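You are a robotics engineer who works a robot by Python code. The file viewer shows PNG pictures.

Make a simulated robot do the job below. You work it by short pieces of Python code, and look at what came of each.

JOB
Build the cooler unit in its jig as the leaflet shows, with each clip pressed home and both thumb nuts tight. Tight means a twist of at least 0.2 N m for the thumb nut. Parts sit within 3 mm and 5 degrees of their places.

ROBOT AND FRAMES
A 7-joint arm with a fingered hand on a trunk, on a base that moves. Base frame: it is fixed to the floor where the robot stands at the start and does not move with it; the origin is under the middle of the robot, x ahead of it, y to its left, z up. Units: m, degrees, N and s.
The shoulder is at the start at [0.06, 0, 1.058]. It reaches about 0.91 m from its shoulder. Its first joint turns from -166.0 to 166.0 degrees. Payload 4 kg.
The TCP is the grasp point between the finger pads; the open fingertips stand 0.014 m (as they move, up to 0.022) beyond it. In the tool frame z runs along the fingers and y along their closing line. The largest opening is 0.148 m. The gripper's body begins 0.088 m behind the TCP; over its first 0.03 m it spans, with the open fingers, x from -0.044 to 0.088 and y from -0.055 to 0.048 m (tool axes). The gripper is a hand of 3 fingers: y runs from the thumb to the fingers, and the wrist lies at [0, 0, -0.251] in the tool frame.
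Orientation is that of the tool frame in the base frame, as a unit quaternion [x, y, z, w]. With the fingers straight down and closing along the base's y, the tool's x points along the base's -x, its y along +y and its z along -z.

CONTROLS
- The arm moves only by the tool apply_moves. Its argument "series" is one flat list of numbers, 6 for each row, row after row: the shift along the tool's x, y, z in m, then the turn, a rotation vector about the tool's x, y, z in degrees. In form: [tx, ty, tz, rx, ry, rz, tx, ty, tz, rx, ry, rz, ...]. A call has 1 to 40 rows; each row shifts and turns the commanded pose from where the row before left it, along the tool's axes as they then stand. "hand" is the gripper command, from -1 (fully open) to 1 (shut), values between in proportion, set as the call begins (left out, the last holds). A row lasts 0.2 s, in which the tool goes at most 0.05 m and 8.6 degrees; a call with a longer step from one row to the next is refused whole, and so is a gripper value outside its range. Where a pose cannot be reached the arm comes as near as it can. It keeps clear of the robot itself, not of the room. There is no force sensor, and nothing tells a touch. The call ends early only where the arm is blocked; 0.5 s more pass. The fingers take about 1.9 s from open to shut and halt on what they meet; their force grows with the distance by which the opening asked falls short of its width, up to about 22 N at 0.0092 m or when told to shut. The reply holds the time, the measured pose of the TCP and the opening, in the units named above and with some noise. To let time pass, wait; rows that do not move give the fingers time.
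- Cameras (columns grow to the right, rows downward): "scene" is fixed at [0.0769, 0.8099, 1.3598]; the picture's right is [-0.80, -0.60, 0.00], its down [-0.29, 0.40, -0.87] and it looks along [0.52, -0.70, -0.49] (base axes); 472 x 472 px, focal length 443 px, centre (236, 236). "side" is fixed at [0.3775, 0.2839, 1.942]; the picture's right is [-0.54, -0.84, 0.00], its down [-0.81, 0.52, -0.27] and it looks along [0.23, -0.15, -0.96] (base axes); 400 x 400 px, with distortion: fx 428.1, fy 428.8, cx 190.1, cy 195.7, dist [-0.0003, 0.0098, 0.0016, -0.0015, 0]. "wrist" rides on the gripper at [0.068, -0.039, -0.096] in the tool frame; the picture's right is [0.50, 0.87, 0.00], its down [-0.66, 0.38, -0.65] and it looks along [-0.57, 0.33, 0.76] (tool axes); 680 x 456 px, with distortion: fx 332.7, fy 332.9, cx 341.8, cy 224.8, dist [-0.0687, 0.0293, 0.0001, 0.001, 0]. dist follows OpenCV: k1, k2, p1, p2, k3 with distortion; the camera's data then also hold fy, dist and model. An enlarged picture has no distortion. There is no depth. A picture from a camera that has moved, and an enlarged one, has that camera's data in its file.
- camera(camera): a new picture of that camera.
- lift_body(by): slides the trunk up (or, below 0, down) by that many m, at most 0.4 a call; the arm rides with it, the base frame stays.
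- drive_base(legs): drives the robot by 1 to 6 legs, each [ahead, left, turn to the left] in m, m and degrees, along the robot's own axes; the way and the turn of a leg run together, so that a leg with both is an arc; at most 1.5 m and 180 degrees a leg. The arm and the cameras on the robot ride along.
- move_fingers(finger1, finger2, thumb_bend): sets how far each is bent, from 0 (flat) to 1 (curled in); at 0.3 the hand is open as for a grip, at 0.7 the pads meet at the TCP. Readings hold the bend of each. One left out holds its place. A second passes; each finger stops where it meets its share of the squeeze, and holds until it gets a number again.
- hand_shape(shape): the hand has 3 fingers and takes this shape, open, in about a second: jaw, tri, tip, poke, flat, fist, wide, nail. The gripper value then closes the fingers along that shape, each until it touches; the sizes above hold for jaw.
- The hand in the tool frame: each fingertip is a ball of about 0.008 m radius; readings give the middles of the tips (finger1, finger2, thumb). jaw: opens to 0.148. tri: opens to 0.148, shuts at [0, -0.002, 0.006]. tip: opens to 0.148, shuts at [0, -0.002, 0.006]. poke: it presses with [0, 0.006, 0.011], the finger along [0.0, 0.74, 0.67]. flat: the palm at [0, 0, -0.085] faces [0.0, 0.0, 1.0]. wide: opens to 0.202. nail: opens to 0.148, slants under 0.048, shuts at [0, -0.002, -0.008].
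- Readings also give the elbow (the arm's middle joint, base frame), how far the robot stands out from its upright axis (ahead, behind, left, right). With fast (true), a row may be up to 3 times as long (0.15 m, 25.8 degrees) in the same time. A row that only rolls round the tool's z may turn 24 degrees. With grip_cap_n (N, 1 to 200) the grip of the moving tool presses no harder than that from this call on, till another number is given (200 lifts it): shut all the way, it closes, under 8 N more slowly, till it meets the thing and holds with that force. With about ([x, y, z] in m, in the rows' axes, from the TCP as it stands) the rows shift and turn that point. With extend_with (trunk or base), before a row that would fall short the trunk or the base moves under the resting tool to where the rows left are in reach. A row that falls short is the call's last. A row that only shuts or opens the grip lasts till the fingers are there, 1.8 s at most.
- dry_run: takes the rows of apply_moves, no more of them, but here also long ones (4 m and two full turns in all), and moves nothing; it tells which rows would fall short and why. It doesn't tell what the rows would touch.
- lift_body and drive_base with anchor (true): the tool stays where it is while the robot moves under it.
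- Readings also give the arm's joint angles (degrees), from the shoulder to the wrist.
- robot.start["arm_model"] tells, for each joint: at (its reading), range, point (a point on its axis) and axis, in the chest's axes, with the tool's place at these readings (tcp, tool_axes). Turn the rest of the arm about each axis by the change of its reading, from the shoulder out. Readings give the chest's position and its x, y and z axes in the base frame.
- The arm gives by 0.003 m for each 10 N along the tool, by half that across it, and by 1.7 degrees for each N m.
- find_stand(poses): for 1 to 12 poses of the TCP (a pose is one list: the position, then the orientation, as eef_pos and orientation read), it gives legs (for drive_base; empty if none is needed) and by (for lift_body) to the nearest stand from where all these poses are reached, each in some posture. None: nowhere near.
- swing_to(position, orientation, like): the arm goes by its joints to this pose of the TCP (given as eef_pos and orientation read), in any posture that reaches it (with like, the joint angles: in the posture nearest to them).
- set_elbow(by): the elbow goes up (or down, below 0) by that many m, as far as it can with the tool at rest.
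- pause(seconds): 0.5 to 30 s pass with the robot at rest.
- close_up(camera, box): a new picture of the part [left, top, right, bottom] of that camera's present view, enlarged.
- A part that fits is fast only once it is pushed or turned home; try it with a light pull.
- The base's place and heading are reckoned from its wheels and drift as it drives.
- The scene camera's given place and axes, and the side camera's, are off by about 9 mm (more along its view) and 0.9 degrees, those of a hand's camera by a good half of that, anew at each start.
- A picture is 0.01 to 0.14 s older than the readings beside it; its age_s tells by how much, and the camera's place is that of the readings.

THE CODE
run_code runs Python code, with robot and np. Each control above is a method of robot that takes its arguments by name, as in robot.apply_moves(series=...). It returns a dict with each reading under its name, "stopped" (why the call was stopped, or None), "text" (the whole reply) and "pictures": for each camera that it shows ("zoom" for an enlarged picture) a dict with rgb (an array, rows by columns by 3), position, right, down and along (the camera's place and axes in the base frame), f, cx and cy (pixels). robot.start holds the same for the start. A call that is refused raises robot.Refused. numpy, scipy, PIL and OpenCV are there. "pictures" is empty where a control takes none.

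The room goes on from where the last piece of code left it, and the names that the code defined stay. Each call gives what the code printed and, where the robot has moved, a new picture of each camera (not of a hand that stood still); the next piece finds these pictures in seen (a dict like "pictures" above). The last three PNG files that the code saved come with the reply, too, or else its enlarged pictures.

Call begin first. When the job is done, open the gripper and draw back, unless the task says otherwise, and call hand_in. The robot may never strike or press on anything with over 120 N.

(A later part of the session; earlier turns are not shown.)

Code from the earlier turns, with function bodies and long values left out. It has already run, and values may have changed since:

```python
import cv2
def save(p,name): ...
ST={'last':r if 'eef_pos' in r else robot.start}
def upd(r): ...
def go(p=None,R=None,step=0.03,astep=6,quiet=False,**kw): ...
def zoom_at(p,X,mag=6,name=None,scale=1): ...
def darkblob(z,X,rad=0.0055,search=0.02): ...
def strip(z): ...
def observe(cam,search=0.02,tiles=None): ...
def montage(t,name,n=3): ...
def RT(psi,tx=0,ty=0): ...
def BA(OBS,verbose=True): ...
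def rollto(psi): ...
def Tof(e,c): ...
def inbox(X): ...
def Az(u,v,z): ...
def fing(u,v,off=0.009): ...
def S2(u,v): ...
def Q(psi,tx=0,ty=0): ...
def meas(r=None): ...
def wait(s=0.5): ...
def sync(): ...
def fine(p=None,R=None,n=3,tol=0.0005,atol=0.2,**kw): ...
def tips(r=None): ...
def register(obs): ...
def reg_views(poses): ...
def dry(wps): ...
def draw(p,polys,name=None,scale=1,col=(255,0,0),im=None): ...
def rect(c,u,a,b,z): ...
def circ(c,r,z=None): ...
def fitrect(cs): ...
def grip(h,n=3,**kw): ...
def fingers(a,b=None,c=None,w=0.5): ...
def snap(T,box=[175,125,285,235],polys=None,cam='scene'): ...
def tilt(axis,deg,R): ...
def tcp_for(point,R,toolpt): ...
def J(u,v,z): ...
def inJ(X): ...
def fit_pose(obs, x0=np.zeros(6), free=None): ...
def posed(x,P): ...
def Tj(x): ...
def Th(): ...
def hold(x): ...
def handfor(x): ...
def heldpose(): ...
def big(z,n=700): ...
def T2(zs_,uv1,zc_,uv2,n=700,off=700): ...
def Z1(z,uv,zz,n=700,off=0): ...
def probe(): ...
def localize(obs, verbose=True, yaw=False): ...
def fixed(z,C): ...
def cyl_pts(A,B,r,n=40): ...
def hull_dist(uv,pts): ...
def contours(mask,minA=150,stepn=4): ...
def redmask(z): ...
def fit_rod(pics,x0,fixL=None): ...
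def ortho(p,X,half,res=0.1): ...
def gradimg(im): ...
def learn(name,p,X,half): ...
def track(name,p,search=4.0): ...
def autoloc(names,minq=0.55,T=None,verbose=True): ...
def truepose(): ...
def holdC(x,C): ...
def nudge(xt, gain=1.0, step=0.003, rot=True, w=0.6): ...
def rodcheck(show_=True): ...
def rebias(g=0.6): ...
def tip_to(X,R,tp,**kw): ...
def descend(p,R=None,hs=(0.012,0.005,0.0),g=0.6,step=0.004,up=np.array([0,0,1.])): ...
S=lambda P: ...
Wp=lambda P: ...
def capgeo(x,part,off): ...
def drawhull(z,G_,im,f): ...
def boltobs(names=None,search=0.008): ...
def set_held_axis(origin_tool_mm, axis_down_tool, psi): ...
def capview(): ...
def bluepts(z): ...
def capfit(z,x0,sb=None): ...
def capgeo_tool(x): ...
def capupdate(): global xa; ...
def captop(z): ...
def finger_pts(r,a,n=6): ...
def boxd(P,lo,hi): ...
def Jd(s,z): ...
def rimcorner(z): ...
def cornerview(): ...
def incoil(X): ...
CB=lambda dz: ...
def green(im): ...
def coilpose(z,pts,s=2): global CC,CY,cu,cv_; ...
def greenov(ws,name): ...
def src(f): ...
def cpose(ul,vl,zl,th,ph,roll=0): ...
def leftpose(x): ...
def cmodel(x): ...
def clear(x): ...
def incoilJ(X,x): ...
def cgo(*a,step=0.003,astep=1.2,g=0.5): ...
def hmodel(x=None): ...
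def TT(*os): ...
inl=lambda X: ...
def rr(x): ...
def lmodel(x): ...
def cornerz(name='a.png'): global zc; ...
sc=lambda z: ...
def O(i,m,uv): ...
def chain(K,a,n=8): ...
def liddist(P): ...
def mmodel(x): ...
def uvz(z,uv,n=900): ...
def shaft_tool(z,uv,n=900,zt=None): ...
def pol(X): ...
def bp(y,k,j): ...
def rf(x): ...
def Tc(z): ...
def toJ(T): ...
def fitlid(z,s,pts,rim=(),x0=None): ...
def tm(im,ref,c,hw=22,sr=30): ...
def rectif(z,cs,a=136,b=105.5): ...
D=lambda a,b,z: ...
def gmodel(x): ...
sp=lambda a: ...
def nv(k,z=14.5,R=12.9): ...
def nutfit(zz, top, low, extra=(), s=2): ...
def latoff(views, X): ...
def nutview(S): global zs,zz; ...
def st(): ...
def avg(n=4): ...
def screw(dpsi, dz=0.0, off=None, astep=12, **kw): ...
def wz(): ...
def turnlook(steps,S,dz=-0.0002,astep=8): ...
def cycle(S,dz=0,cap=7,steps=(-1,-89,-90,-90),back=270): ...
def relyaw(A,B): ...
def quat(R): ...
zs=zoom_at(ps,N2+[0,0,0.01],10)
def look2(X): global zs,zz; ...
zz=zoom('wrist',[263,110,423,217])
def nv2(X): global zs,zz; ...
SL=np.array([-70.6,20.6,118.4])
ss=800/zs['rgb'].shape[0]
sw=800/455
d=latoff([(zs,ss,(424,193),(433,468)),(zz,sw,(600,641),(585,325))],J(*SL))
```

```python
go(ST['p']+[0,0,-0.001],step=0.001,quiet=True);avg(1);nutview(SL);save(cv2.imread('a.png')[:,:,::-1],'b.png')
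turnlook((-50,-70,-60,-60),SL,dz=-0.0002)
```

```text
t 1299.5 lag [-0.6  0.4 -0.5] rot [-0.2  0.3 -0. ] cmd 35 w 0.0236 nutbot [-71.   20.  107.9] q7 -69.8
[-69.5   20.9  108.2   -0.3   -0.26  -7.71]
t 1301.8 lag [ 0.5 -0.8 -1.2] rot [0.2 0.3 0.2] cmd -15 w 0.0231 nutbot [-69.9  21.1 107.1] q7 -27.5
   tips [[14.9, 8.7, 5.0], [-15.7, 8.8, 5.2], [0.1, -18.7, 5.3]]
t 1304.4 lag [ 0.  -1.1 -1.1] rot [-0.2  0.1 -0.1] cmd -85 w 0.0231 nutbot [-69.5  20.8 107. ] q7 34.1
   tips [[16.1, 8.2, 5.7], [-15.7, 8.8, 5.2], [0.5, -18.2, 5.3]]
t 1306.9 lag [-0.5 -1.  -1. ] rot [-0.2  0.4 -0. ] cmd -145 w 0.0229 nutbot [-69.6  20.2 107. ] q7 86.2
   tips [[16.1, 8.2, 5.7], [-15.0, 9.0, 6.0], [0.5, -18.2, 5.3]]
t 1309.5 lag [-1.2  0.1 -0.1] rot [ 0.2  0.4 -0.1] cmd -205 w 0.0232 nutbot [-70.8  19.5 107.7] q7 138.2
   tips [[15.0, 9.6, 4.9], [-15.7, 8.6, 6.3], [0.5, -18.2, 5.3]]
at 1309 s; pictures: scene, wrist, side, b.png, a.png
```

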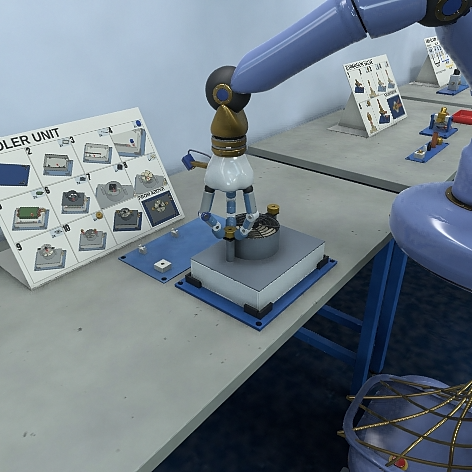

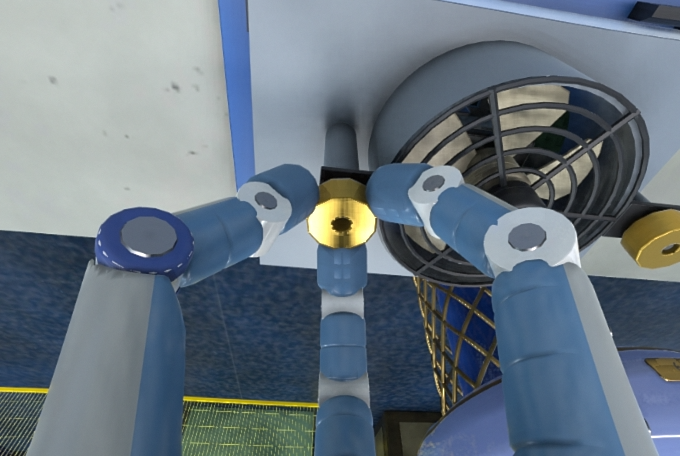

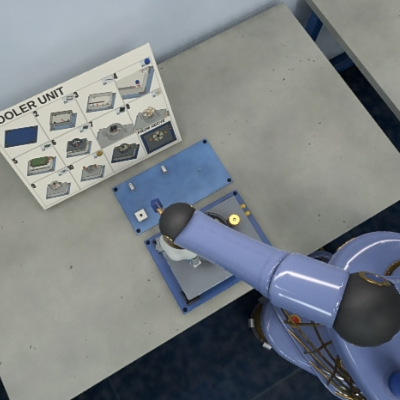

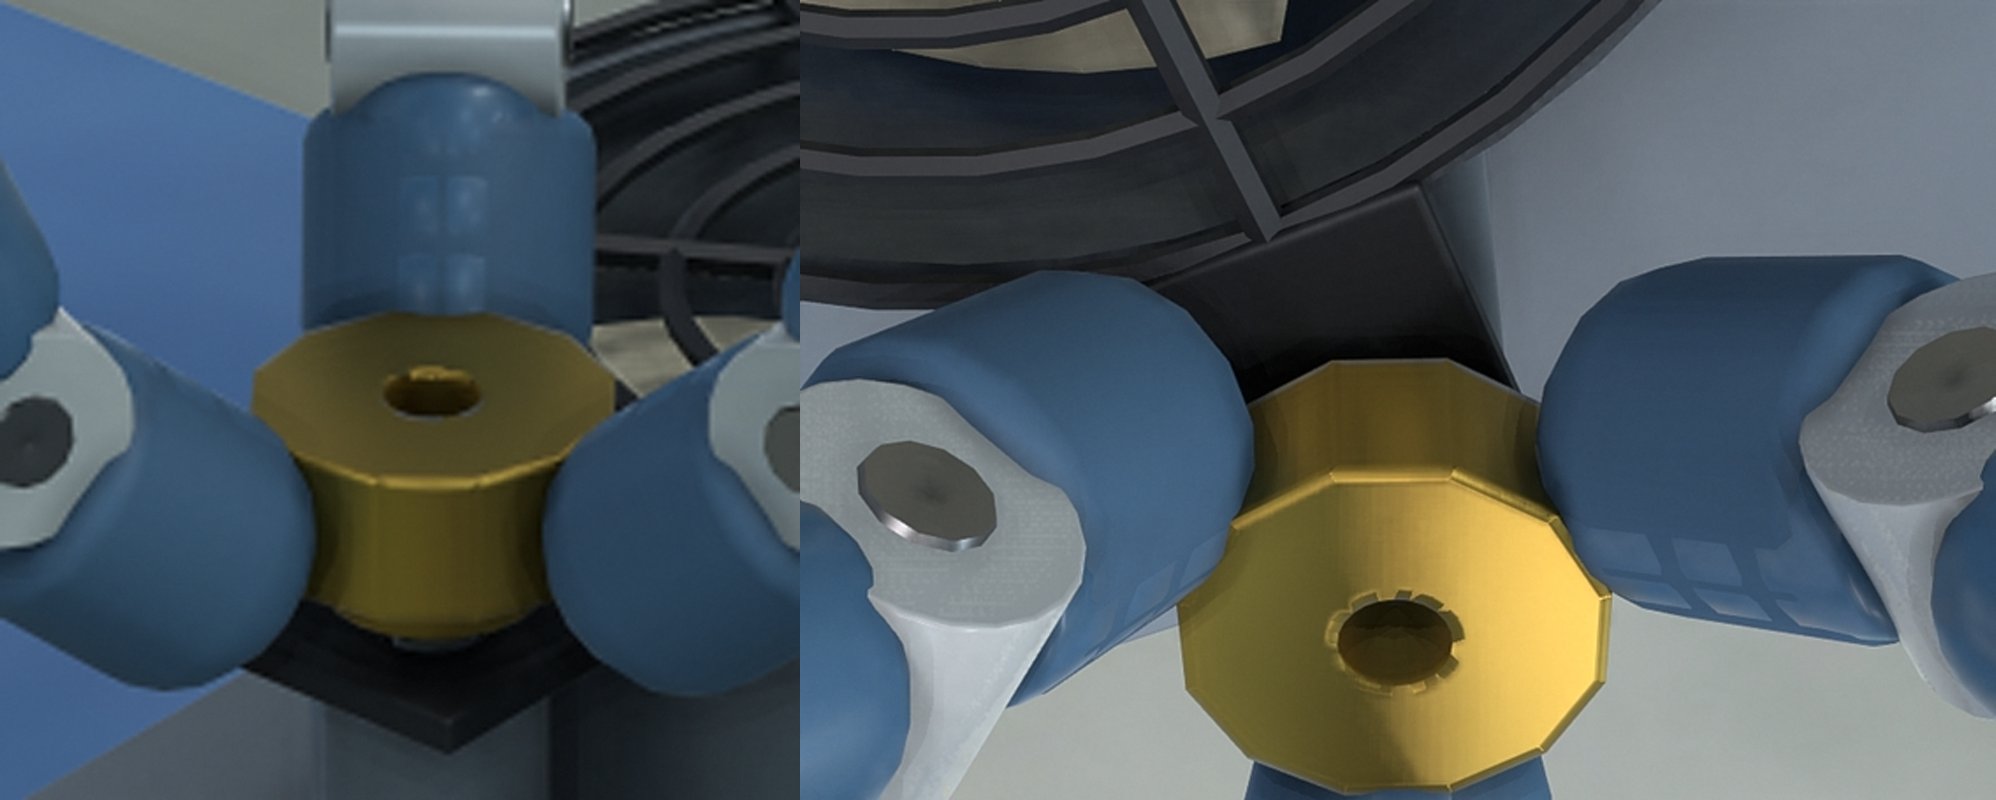

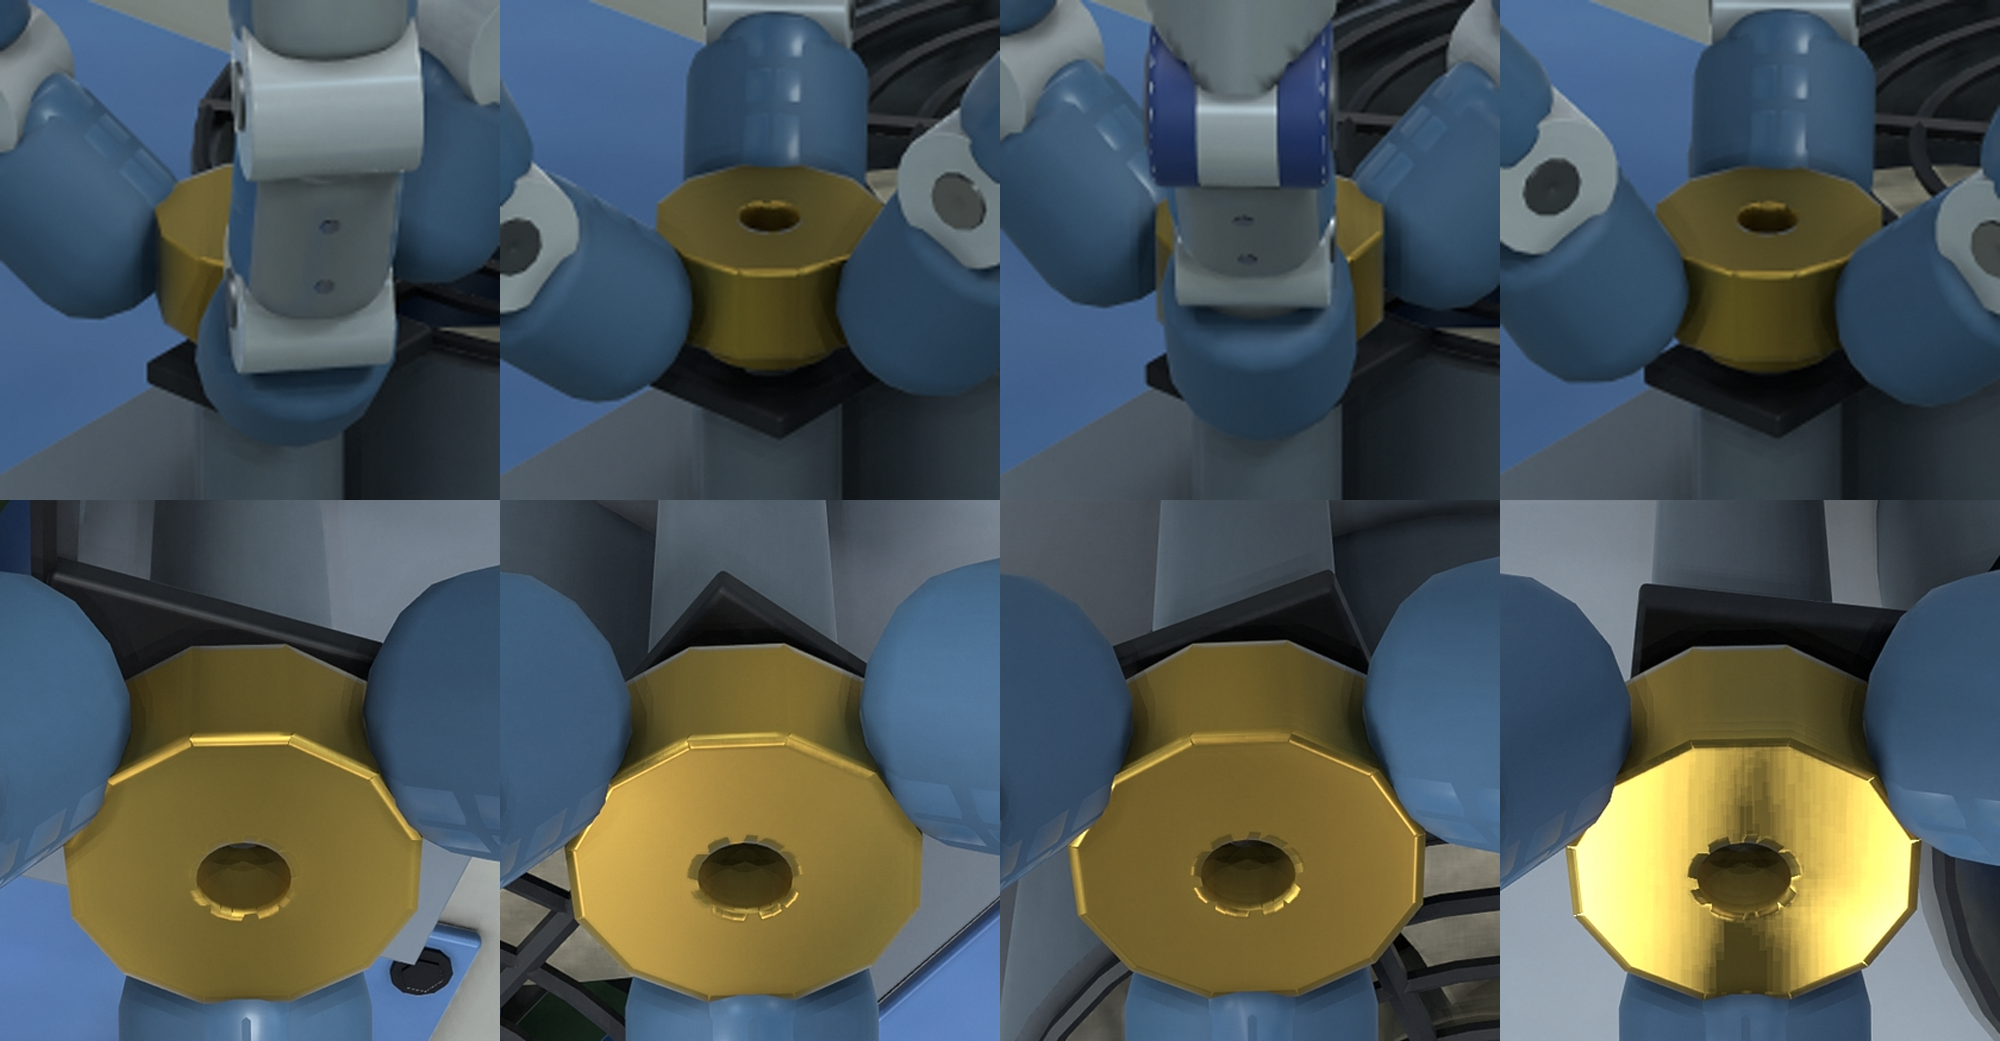

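```python
cycle(SL,0.0,steps=(-80,-100,-70,-50),back=300);save(cv2.imread('a.png')[:,:,::-1],'c.png')
cycle(SL,-0.0003,steps=(-80,-100,-70,-50),back=300)
```

```text
w 0.0387 tips [[22.8, 12.8, 5.8], [-23.2, 13.8, 6.2], [0.2, -26.3, 5.9]]
t 1318.5 lag [ 0.7 -1.4 -1. ] rot [-0.   0.3 -0.1] cmd 95.0 w 0.0388 nutbot [-69.3  21.4 106.8] q7 -122.9
[-69.2   21.6  107.9   -0.35   0.01  52.22]
w 0.0231 tips [[15.8, 8.9, 6.2], [-16.0, 9.2, 5.3], [0.1, -18.3, 5.9]]
t 1323.9 lag [-0.3  0.2 -0.9] rot [-0.1  0.5  0.1] cmd 15.0 w 0.0232 nutbot [-70.8  20.3 106.9] q7 -53.1
   tips [[15.8, 8.9, 6.2], [-17.6, 8.0, 6.0], [-0.7, -18.9, 5.2]]
t 1327.3 lag [ 0.8 -0.3 -1.6] rot [-0.3  0.4 -0. ] cmd -85.0 w 0.0237 nutbot [-70.4  21.5 106. ] q7 33.2
   tips [[15.5, 8.9, 5.1], [-17.6, 8.0, 6.0], [-0.7, -18.9, 5.2]]
t 1330.0 lag [-0.6 -0.6 -1.2] rot [0.2 0.2 0.2] cmd -155.0 w 0.023 nutbot [-70.1  20.2 106.4] q7 94.2
   tips [[15.9, 8.7, 5.9], [-16.0, 8.7, 5.9], [0.1, -18.6, 5.9]]
t 1332.3 lag [-0.1 -0.8 -0.8] rot [-0.1  0.2  0.1] cmd -205.0 w 0.0238 nutbot [-69.8  20.6 106.7] q7 138.4
   tips [[15.9, 8.7, 5.9], [-17.2, 9.9, 5.9], [-0.4, -19.3, 5.3]]
w 0.0349 tips [[23.7, 13.8, 6.4], [-23.2, 13.9, 6.0], [0.2, -26.8, 6.4]]
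t 1341.4 lag [ 1.2 -0.8  1.4] rot [-0.   0.5 -0.2] cmd 95.0 w 0.0349 nutbot [-69.9  21.9 108.6] q7 -122.5
[-68.9   21.7  109.6   -0.55  -0.09  52.13]
w 0.0201 tips [[15.0, 9.2, 6.3], [-17.5, 9.5, 5.8], [0.0, -18.1, 6.5]]
t 1346.3 lag [ 1.4 -0.9  0.4] rot [-0.   0.2  0. ] cmd 15.0 w 0.0195 nutbot [-69.8  22.1 107.5] q7 -52.5
   tips [[15.0, 9.2, 6.3], [-15.7, 9.1, 7.4], [0.0, -18.1, 6.5]]
t 1349.8 lag [0.7 0.5 0.1] rot [-0.3  0.4  0.4] cmd -85.0 w 0.0202 nutbot [-71.2  21.4 107.1] q7 33.7
   tips [[15.0, 9.2, 6.3], [-17.1, 8.8, 6.1], [0.0, -18.1, 6.5]]
t 1352.4 lag [ 0.5 -0.4  0.8] rot [-0.   0.2  0. ] cmd -155.0 w 0.0197 nutbot [-70.3  21.2 107.7] q7 94.3
   tips [[16.8, 8.7, 6.3], [-17.1, 8.8, 6.1], [-0.2, -19.3, 6.5]]
t 1354.6 lag [-0.2 -0.2  0.5] rot [-0.1  0.4  0.1] cmd -205.0 w 0.0201 nutbot [-70.4  20.5 107.4] q7 137.8
   tips [[17.1, 8.7, 6.6], [-17.1, 9.4, 6.4], [-0.7, -18.4, 6.6]]
at 1355 s; pictures: scene, wrist, side, c.png, b.png, a.png
```

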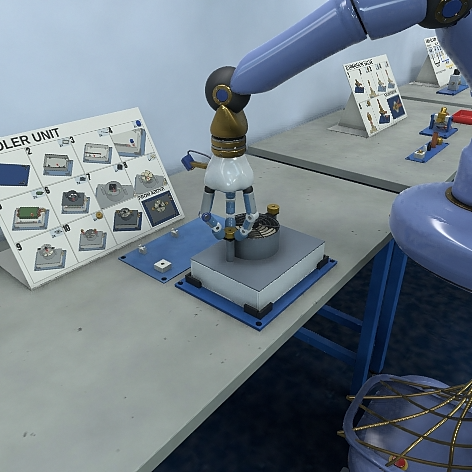

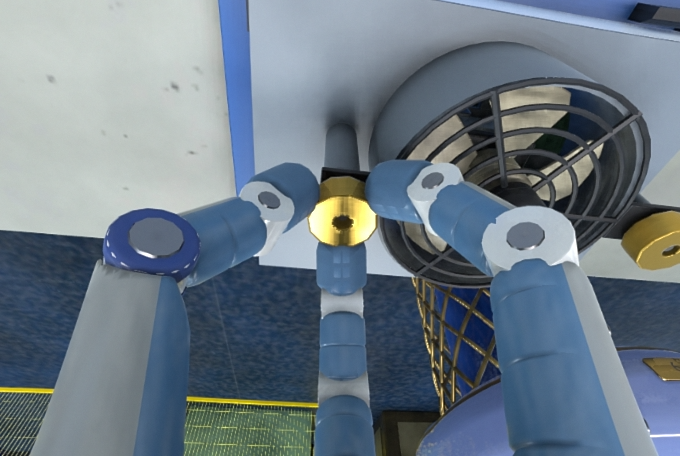

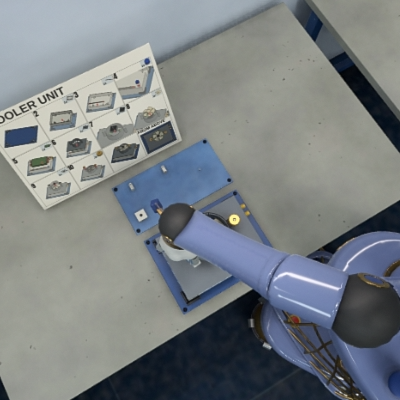

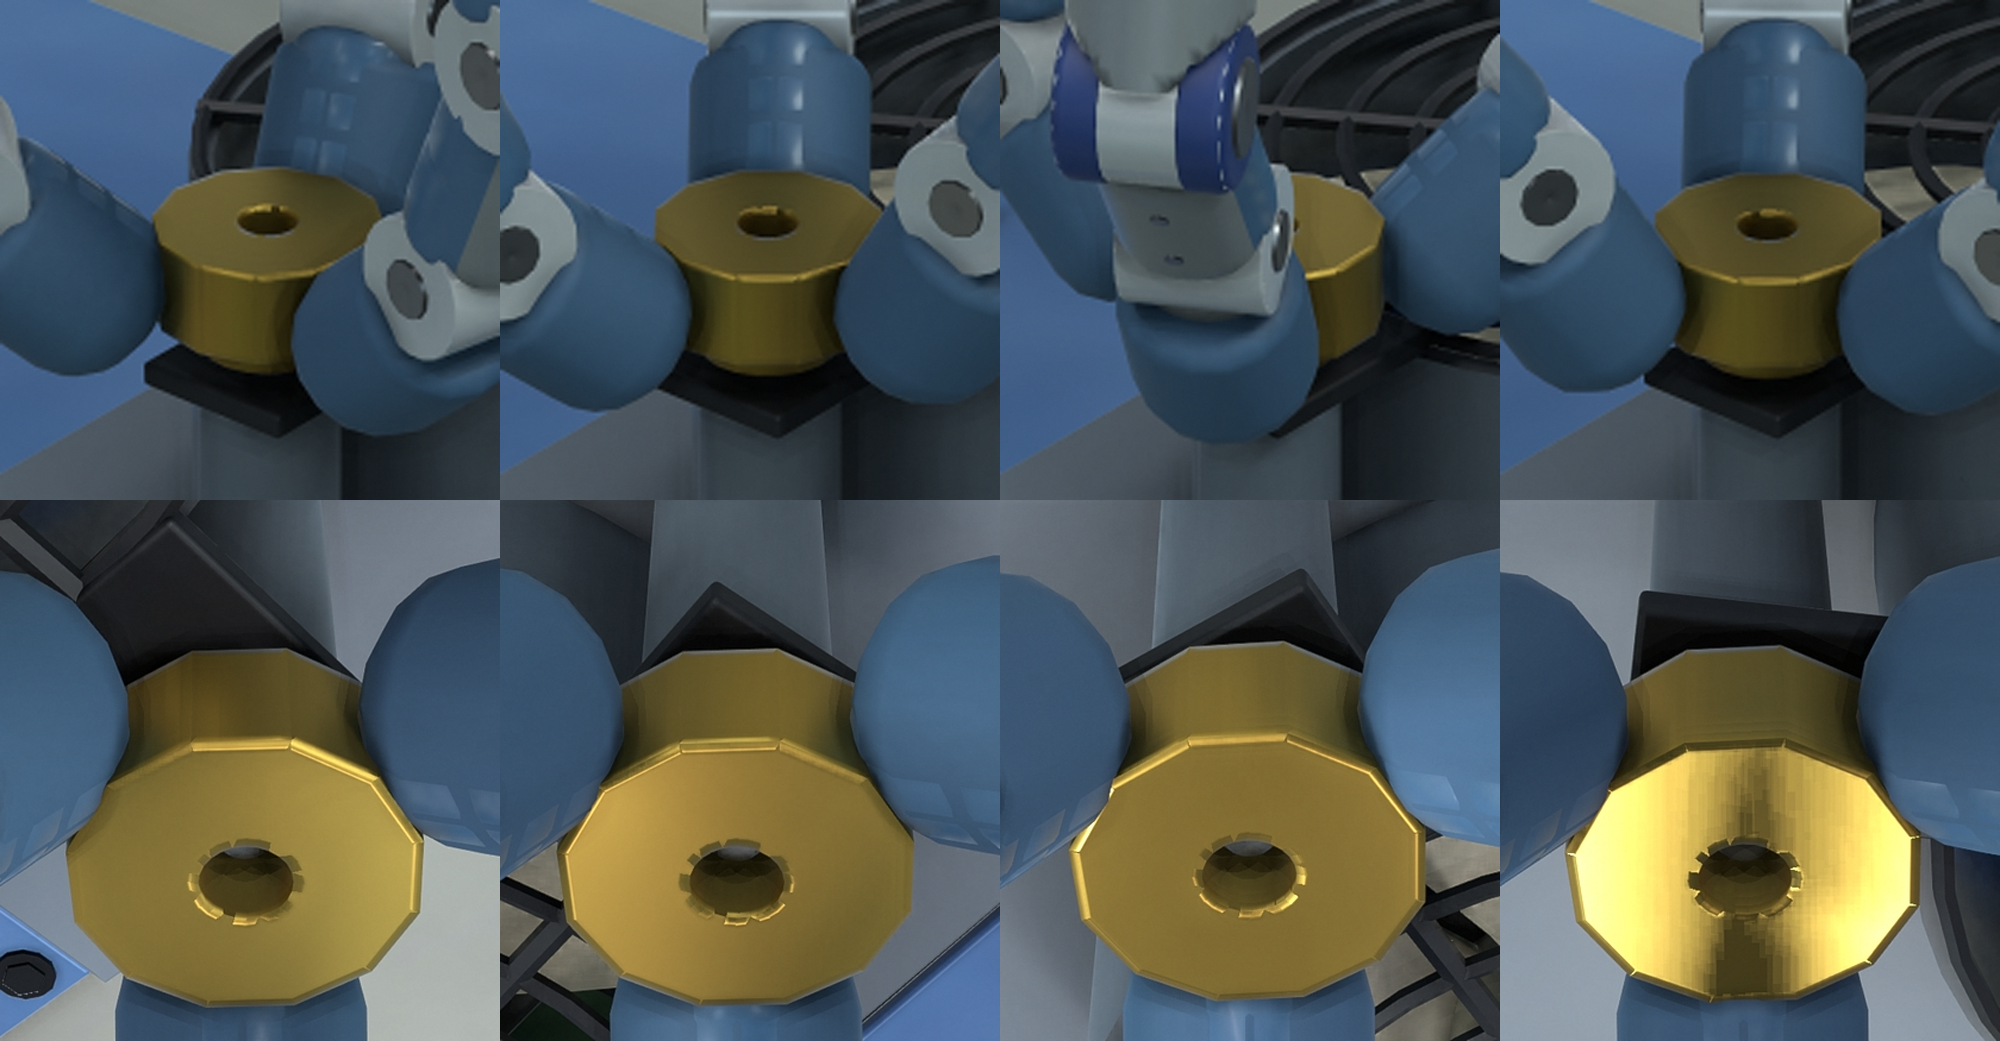

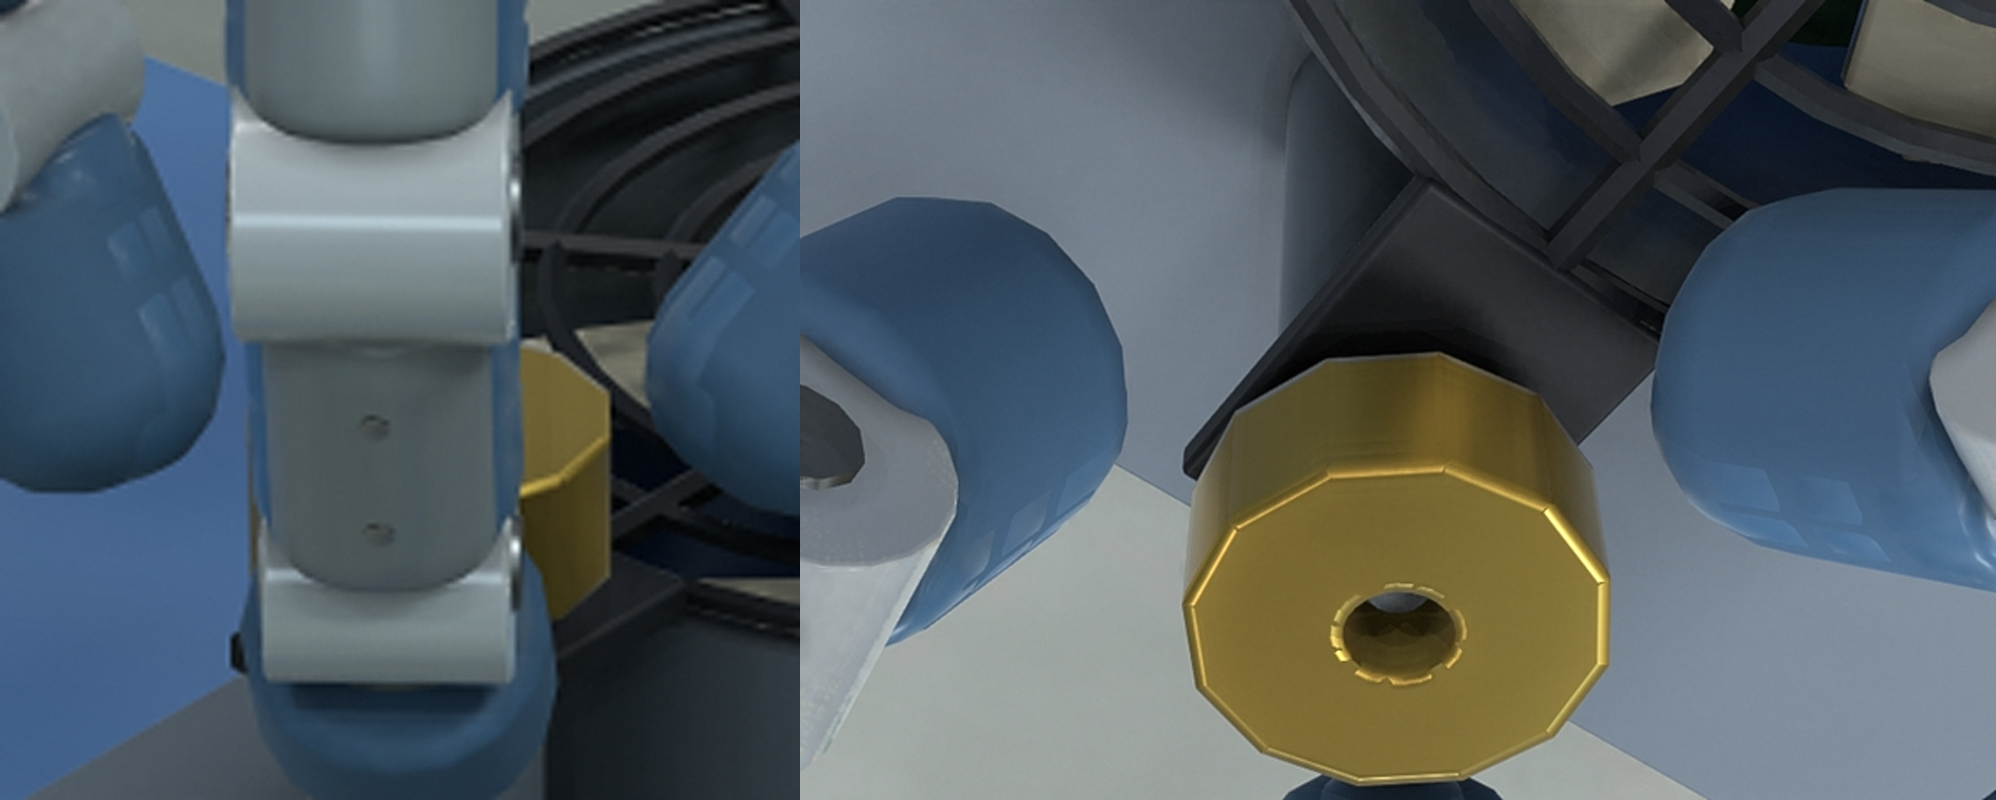

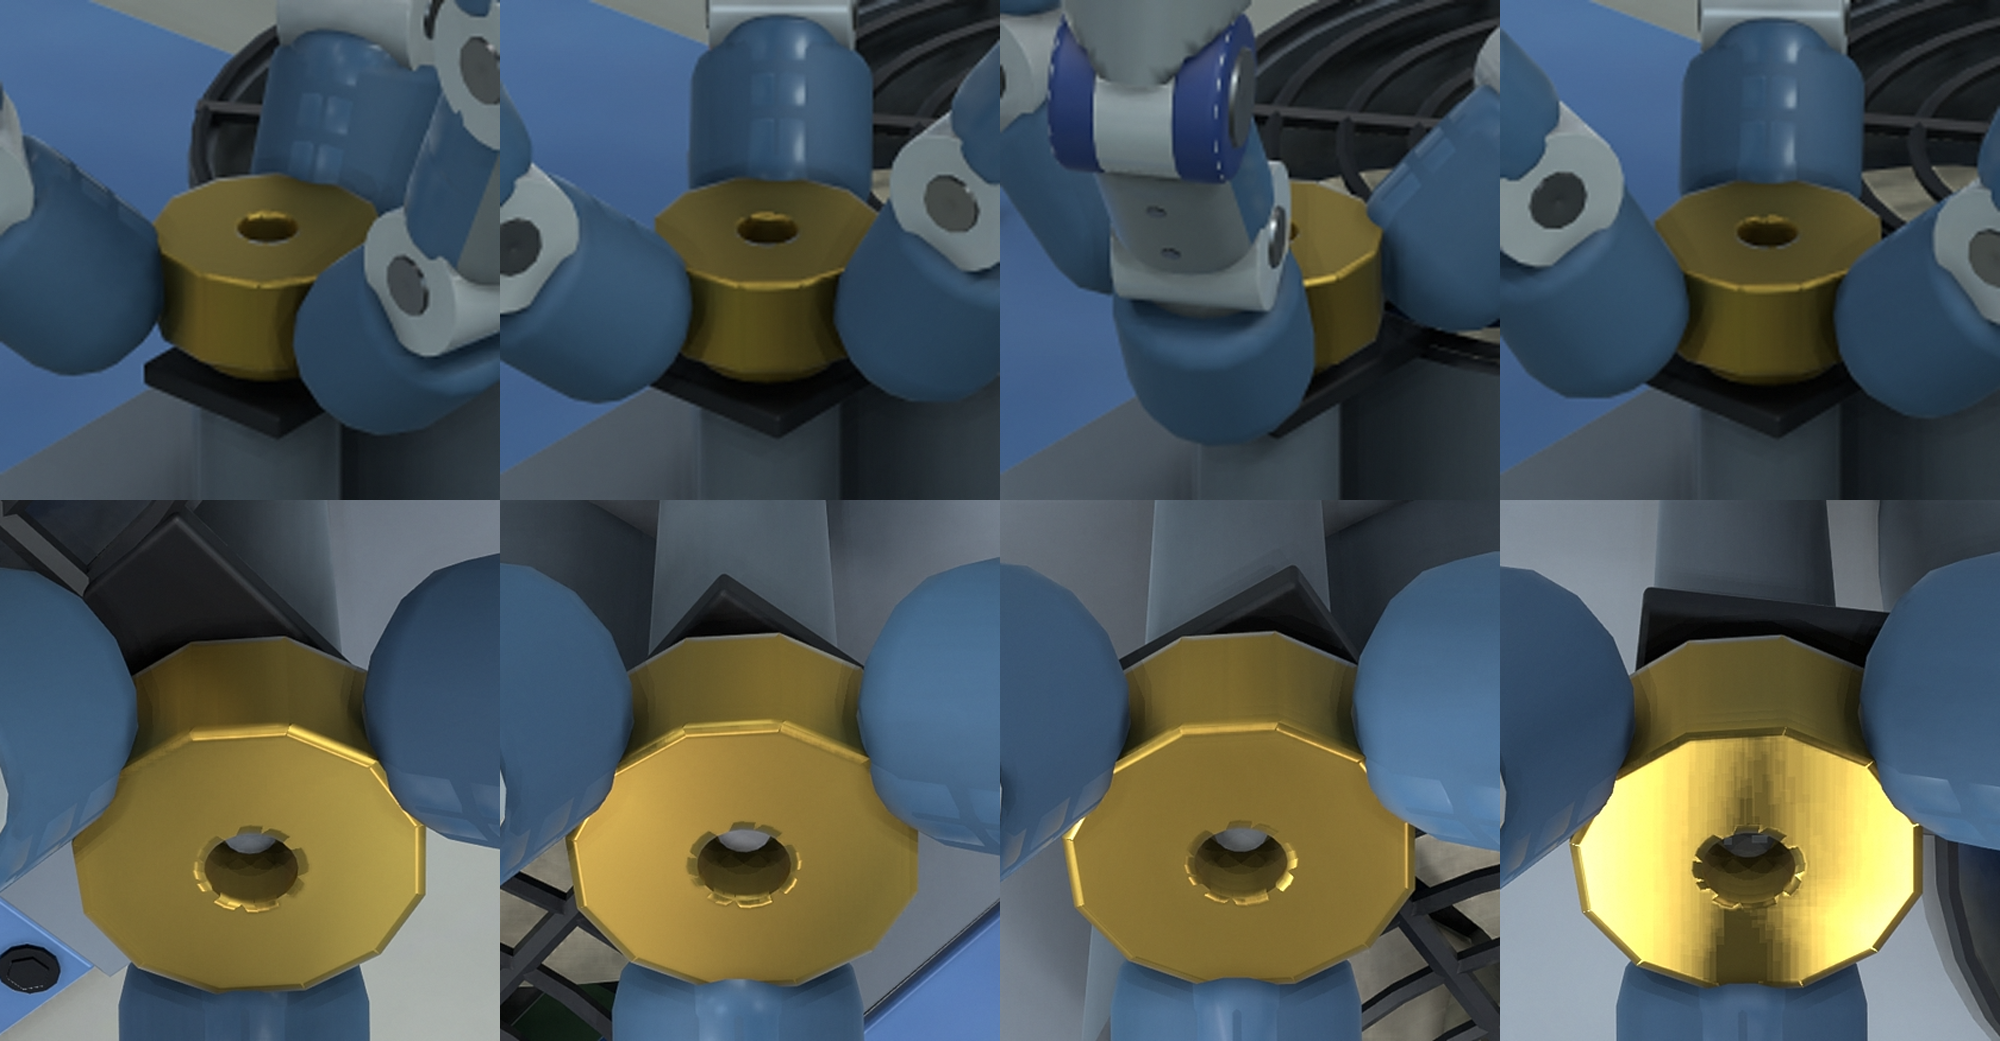

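```python
cycle(SL,-0.0012,steps=(-80,-100,-70,-50),back=300);save(cv2.imread('a.png')[:,:,::-1],'c.png')
cycle(SL,-0.0003,steps=(-80,-100,-70,-50),back=300)
```

```text
w 0.0377 tips [[22.3, 13.4, 6.4], [-22.6, 12.9, 5.6], [-0.3, -26.0, 6.1]]
t 1363.7 lag [ 0.2 -1.4  0.9] rot [-0.2 -0.   0.1] cmd 95.0 w 0.0377 nutbot [-69.3  21.  106.6] q7 -122.2
[-67.9   22.8  108.6   -0.12  -0.34  52.42]
w 0.0223 tips [[14.5, 8.5, 5.3], [-17.0, 9.1, 6.3], [-0.5, -18.4, 5.3]]
t 1368.9 lag [ 0.5 -0.6  1.1] rot [0.1 0.1 0.6] cmd 15.0 w 0.0224 nutbot [-70.1  21.2 106.7] q7 -53.0
   tips [[16.0, 8.4, 6.1], [-17.4, 9.0, 5.7], [-0.5, -18.4, 5.3]]
t 1372.3 lag [-0.1  0.   1. ] rot [-0.2  0.2  0.3] cmd -85.0 w 0.0232 nutbot [-70.7  20.6 106.5] q7 33.5
   tips [[15.8, 8.5, 5.7], [-16.2, 8.6, 6.2], [0.1, -18.6, 4.8]]
t 1374.9 lag [-0.1  0.1  1. ] rot [-0.1  0.4  0.2] cmd -155.0 w 0.0228 nutbot [-70.7  20.6 106.4] q7 94.0
   tips [[15.3, 9.1, 5.5], [-17.3, 9.0, 6.1], [0.1, -18.6, 4.8]]
t 1377.1 lag [-0.2 -1.5  1.5] rot [-0.4  0.3  0.1] cmd -205.0 w 0.0231 nutbot [-69.   20.6 106.8] q7 138.4
   tips [[15.4, 9.6, 5.6], [-15.5, 9.0, 6.2], [0.1, -18.6, 4.8]]
w 0.037 tips [[23.2, 13.9, 5.6], [-22.8, 13.0, 5.9], [0.0, -25.7, 5.4]]
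t 1386.0 lag [-0.4 -0.6  2.7] rot [-0.3  0.2  0.5] cmd 95.0 w 0.037 nutbot [-70.   20.3 107.7] q7 -122.8
[-68.9   20.8  108.5   -0.35  -0.32  52.71]
w 0.0208 tips [[16.7, 8.6, 5.0], [-15.7, 9.5, 6.6], [-0.3, -18.9, 5.2]]
t 1391.0 lag [ 0.1 -0.4  2.5] rot [-0.1 -0.   0.1] cmd 15.0 w 0.02 nutbot [-70.2  20.8 107.5] q7 -52.7
   tips [[14.8, 8.4, 5.5], [-15.7, 9.5, 6.6], [-0.3, -18.9, 5.2]]
t 1394.4 lag [ 0.7 -0.4  3.6] rot [-0.2 -0.1  0.2] cmd -85.0 w 0.0198 nutbot [-70.3  21.5 108.4] q7 33.5
   tips [[14.8, 8.4, 5.5], [-15.7, 9.5, 6.6], [-0.3, -18.9, 5.2]]
t 1397.2 lag [ 0.7 -0.4  3.3] rot [0.1 0.1 0.2] cmd -155.0 w 0.0198 nutbot [-70.3  21.5 108.1] q7 94.5
   tips [[14.8, 8.4, 5.5], [-15.7, 9.5, 6.6], [-0.3, -18.9, 5.2]]
t 1399.5 lag [0.4 0.2 3.6] rot [-0.4  0.2  0.6] cmd -205.0 w 0.0192 nutbot [-70.8  21.1 108.3] q7 137.8
   tips [[16.3, 8.4, 5.8], [-15.8, 10.5, 5.9], [-0.2, -18.1, 6.0]]
at 1399 s; pictures: scene, wrist, side, c.png, b.png, a.png
```

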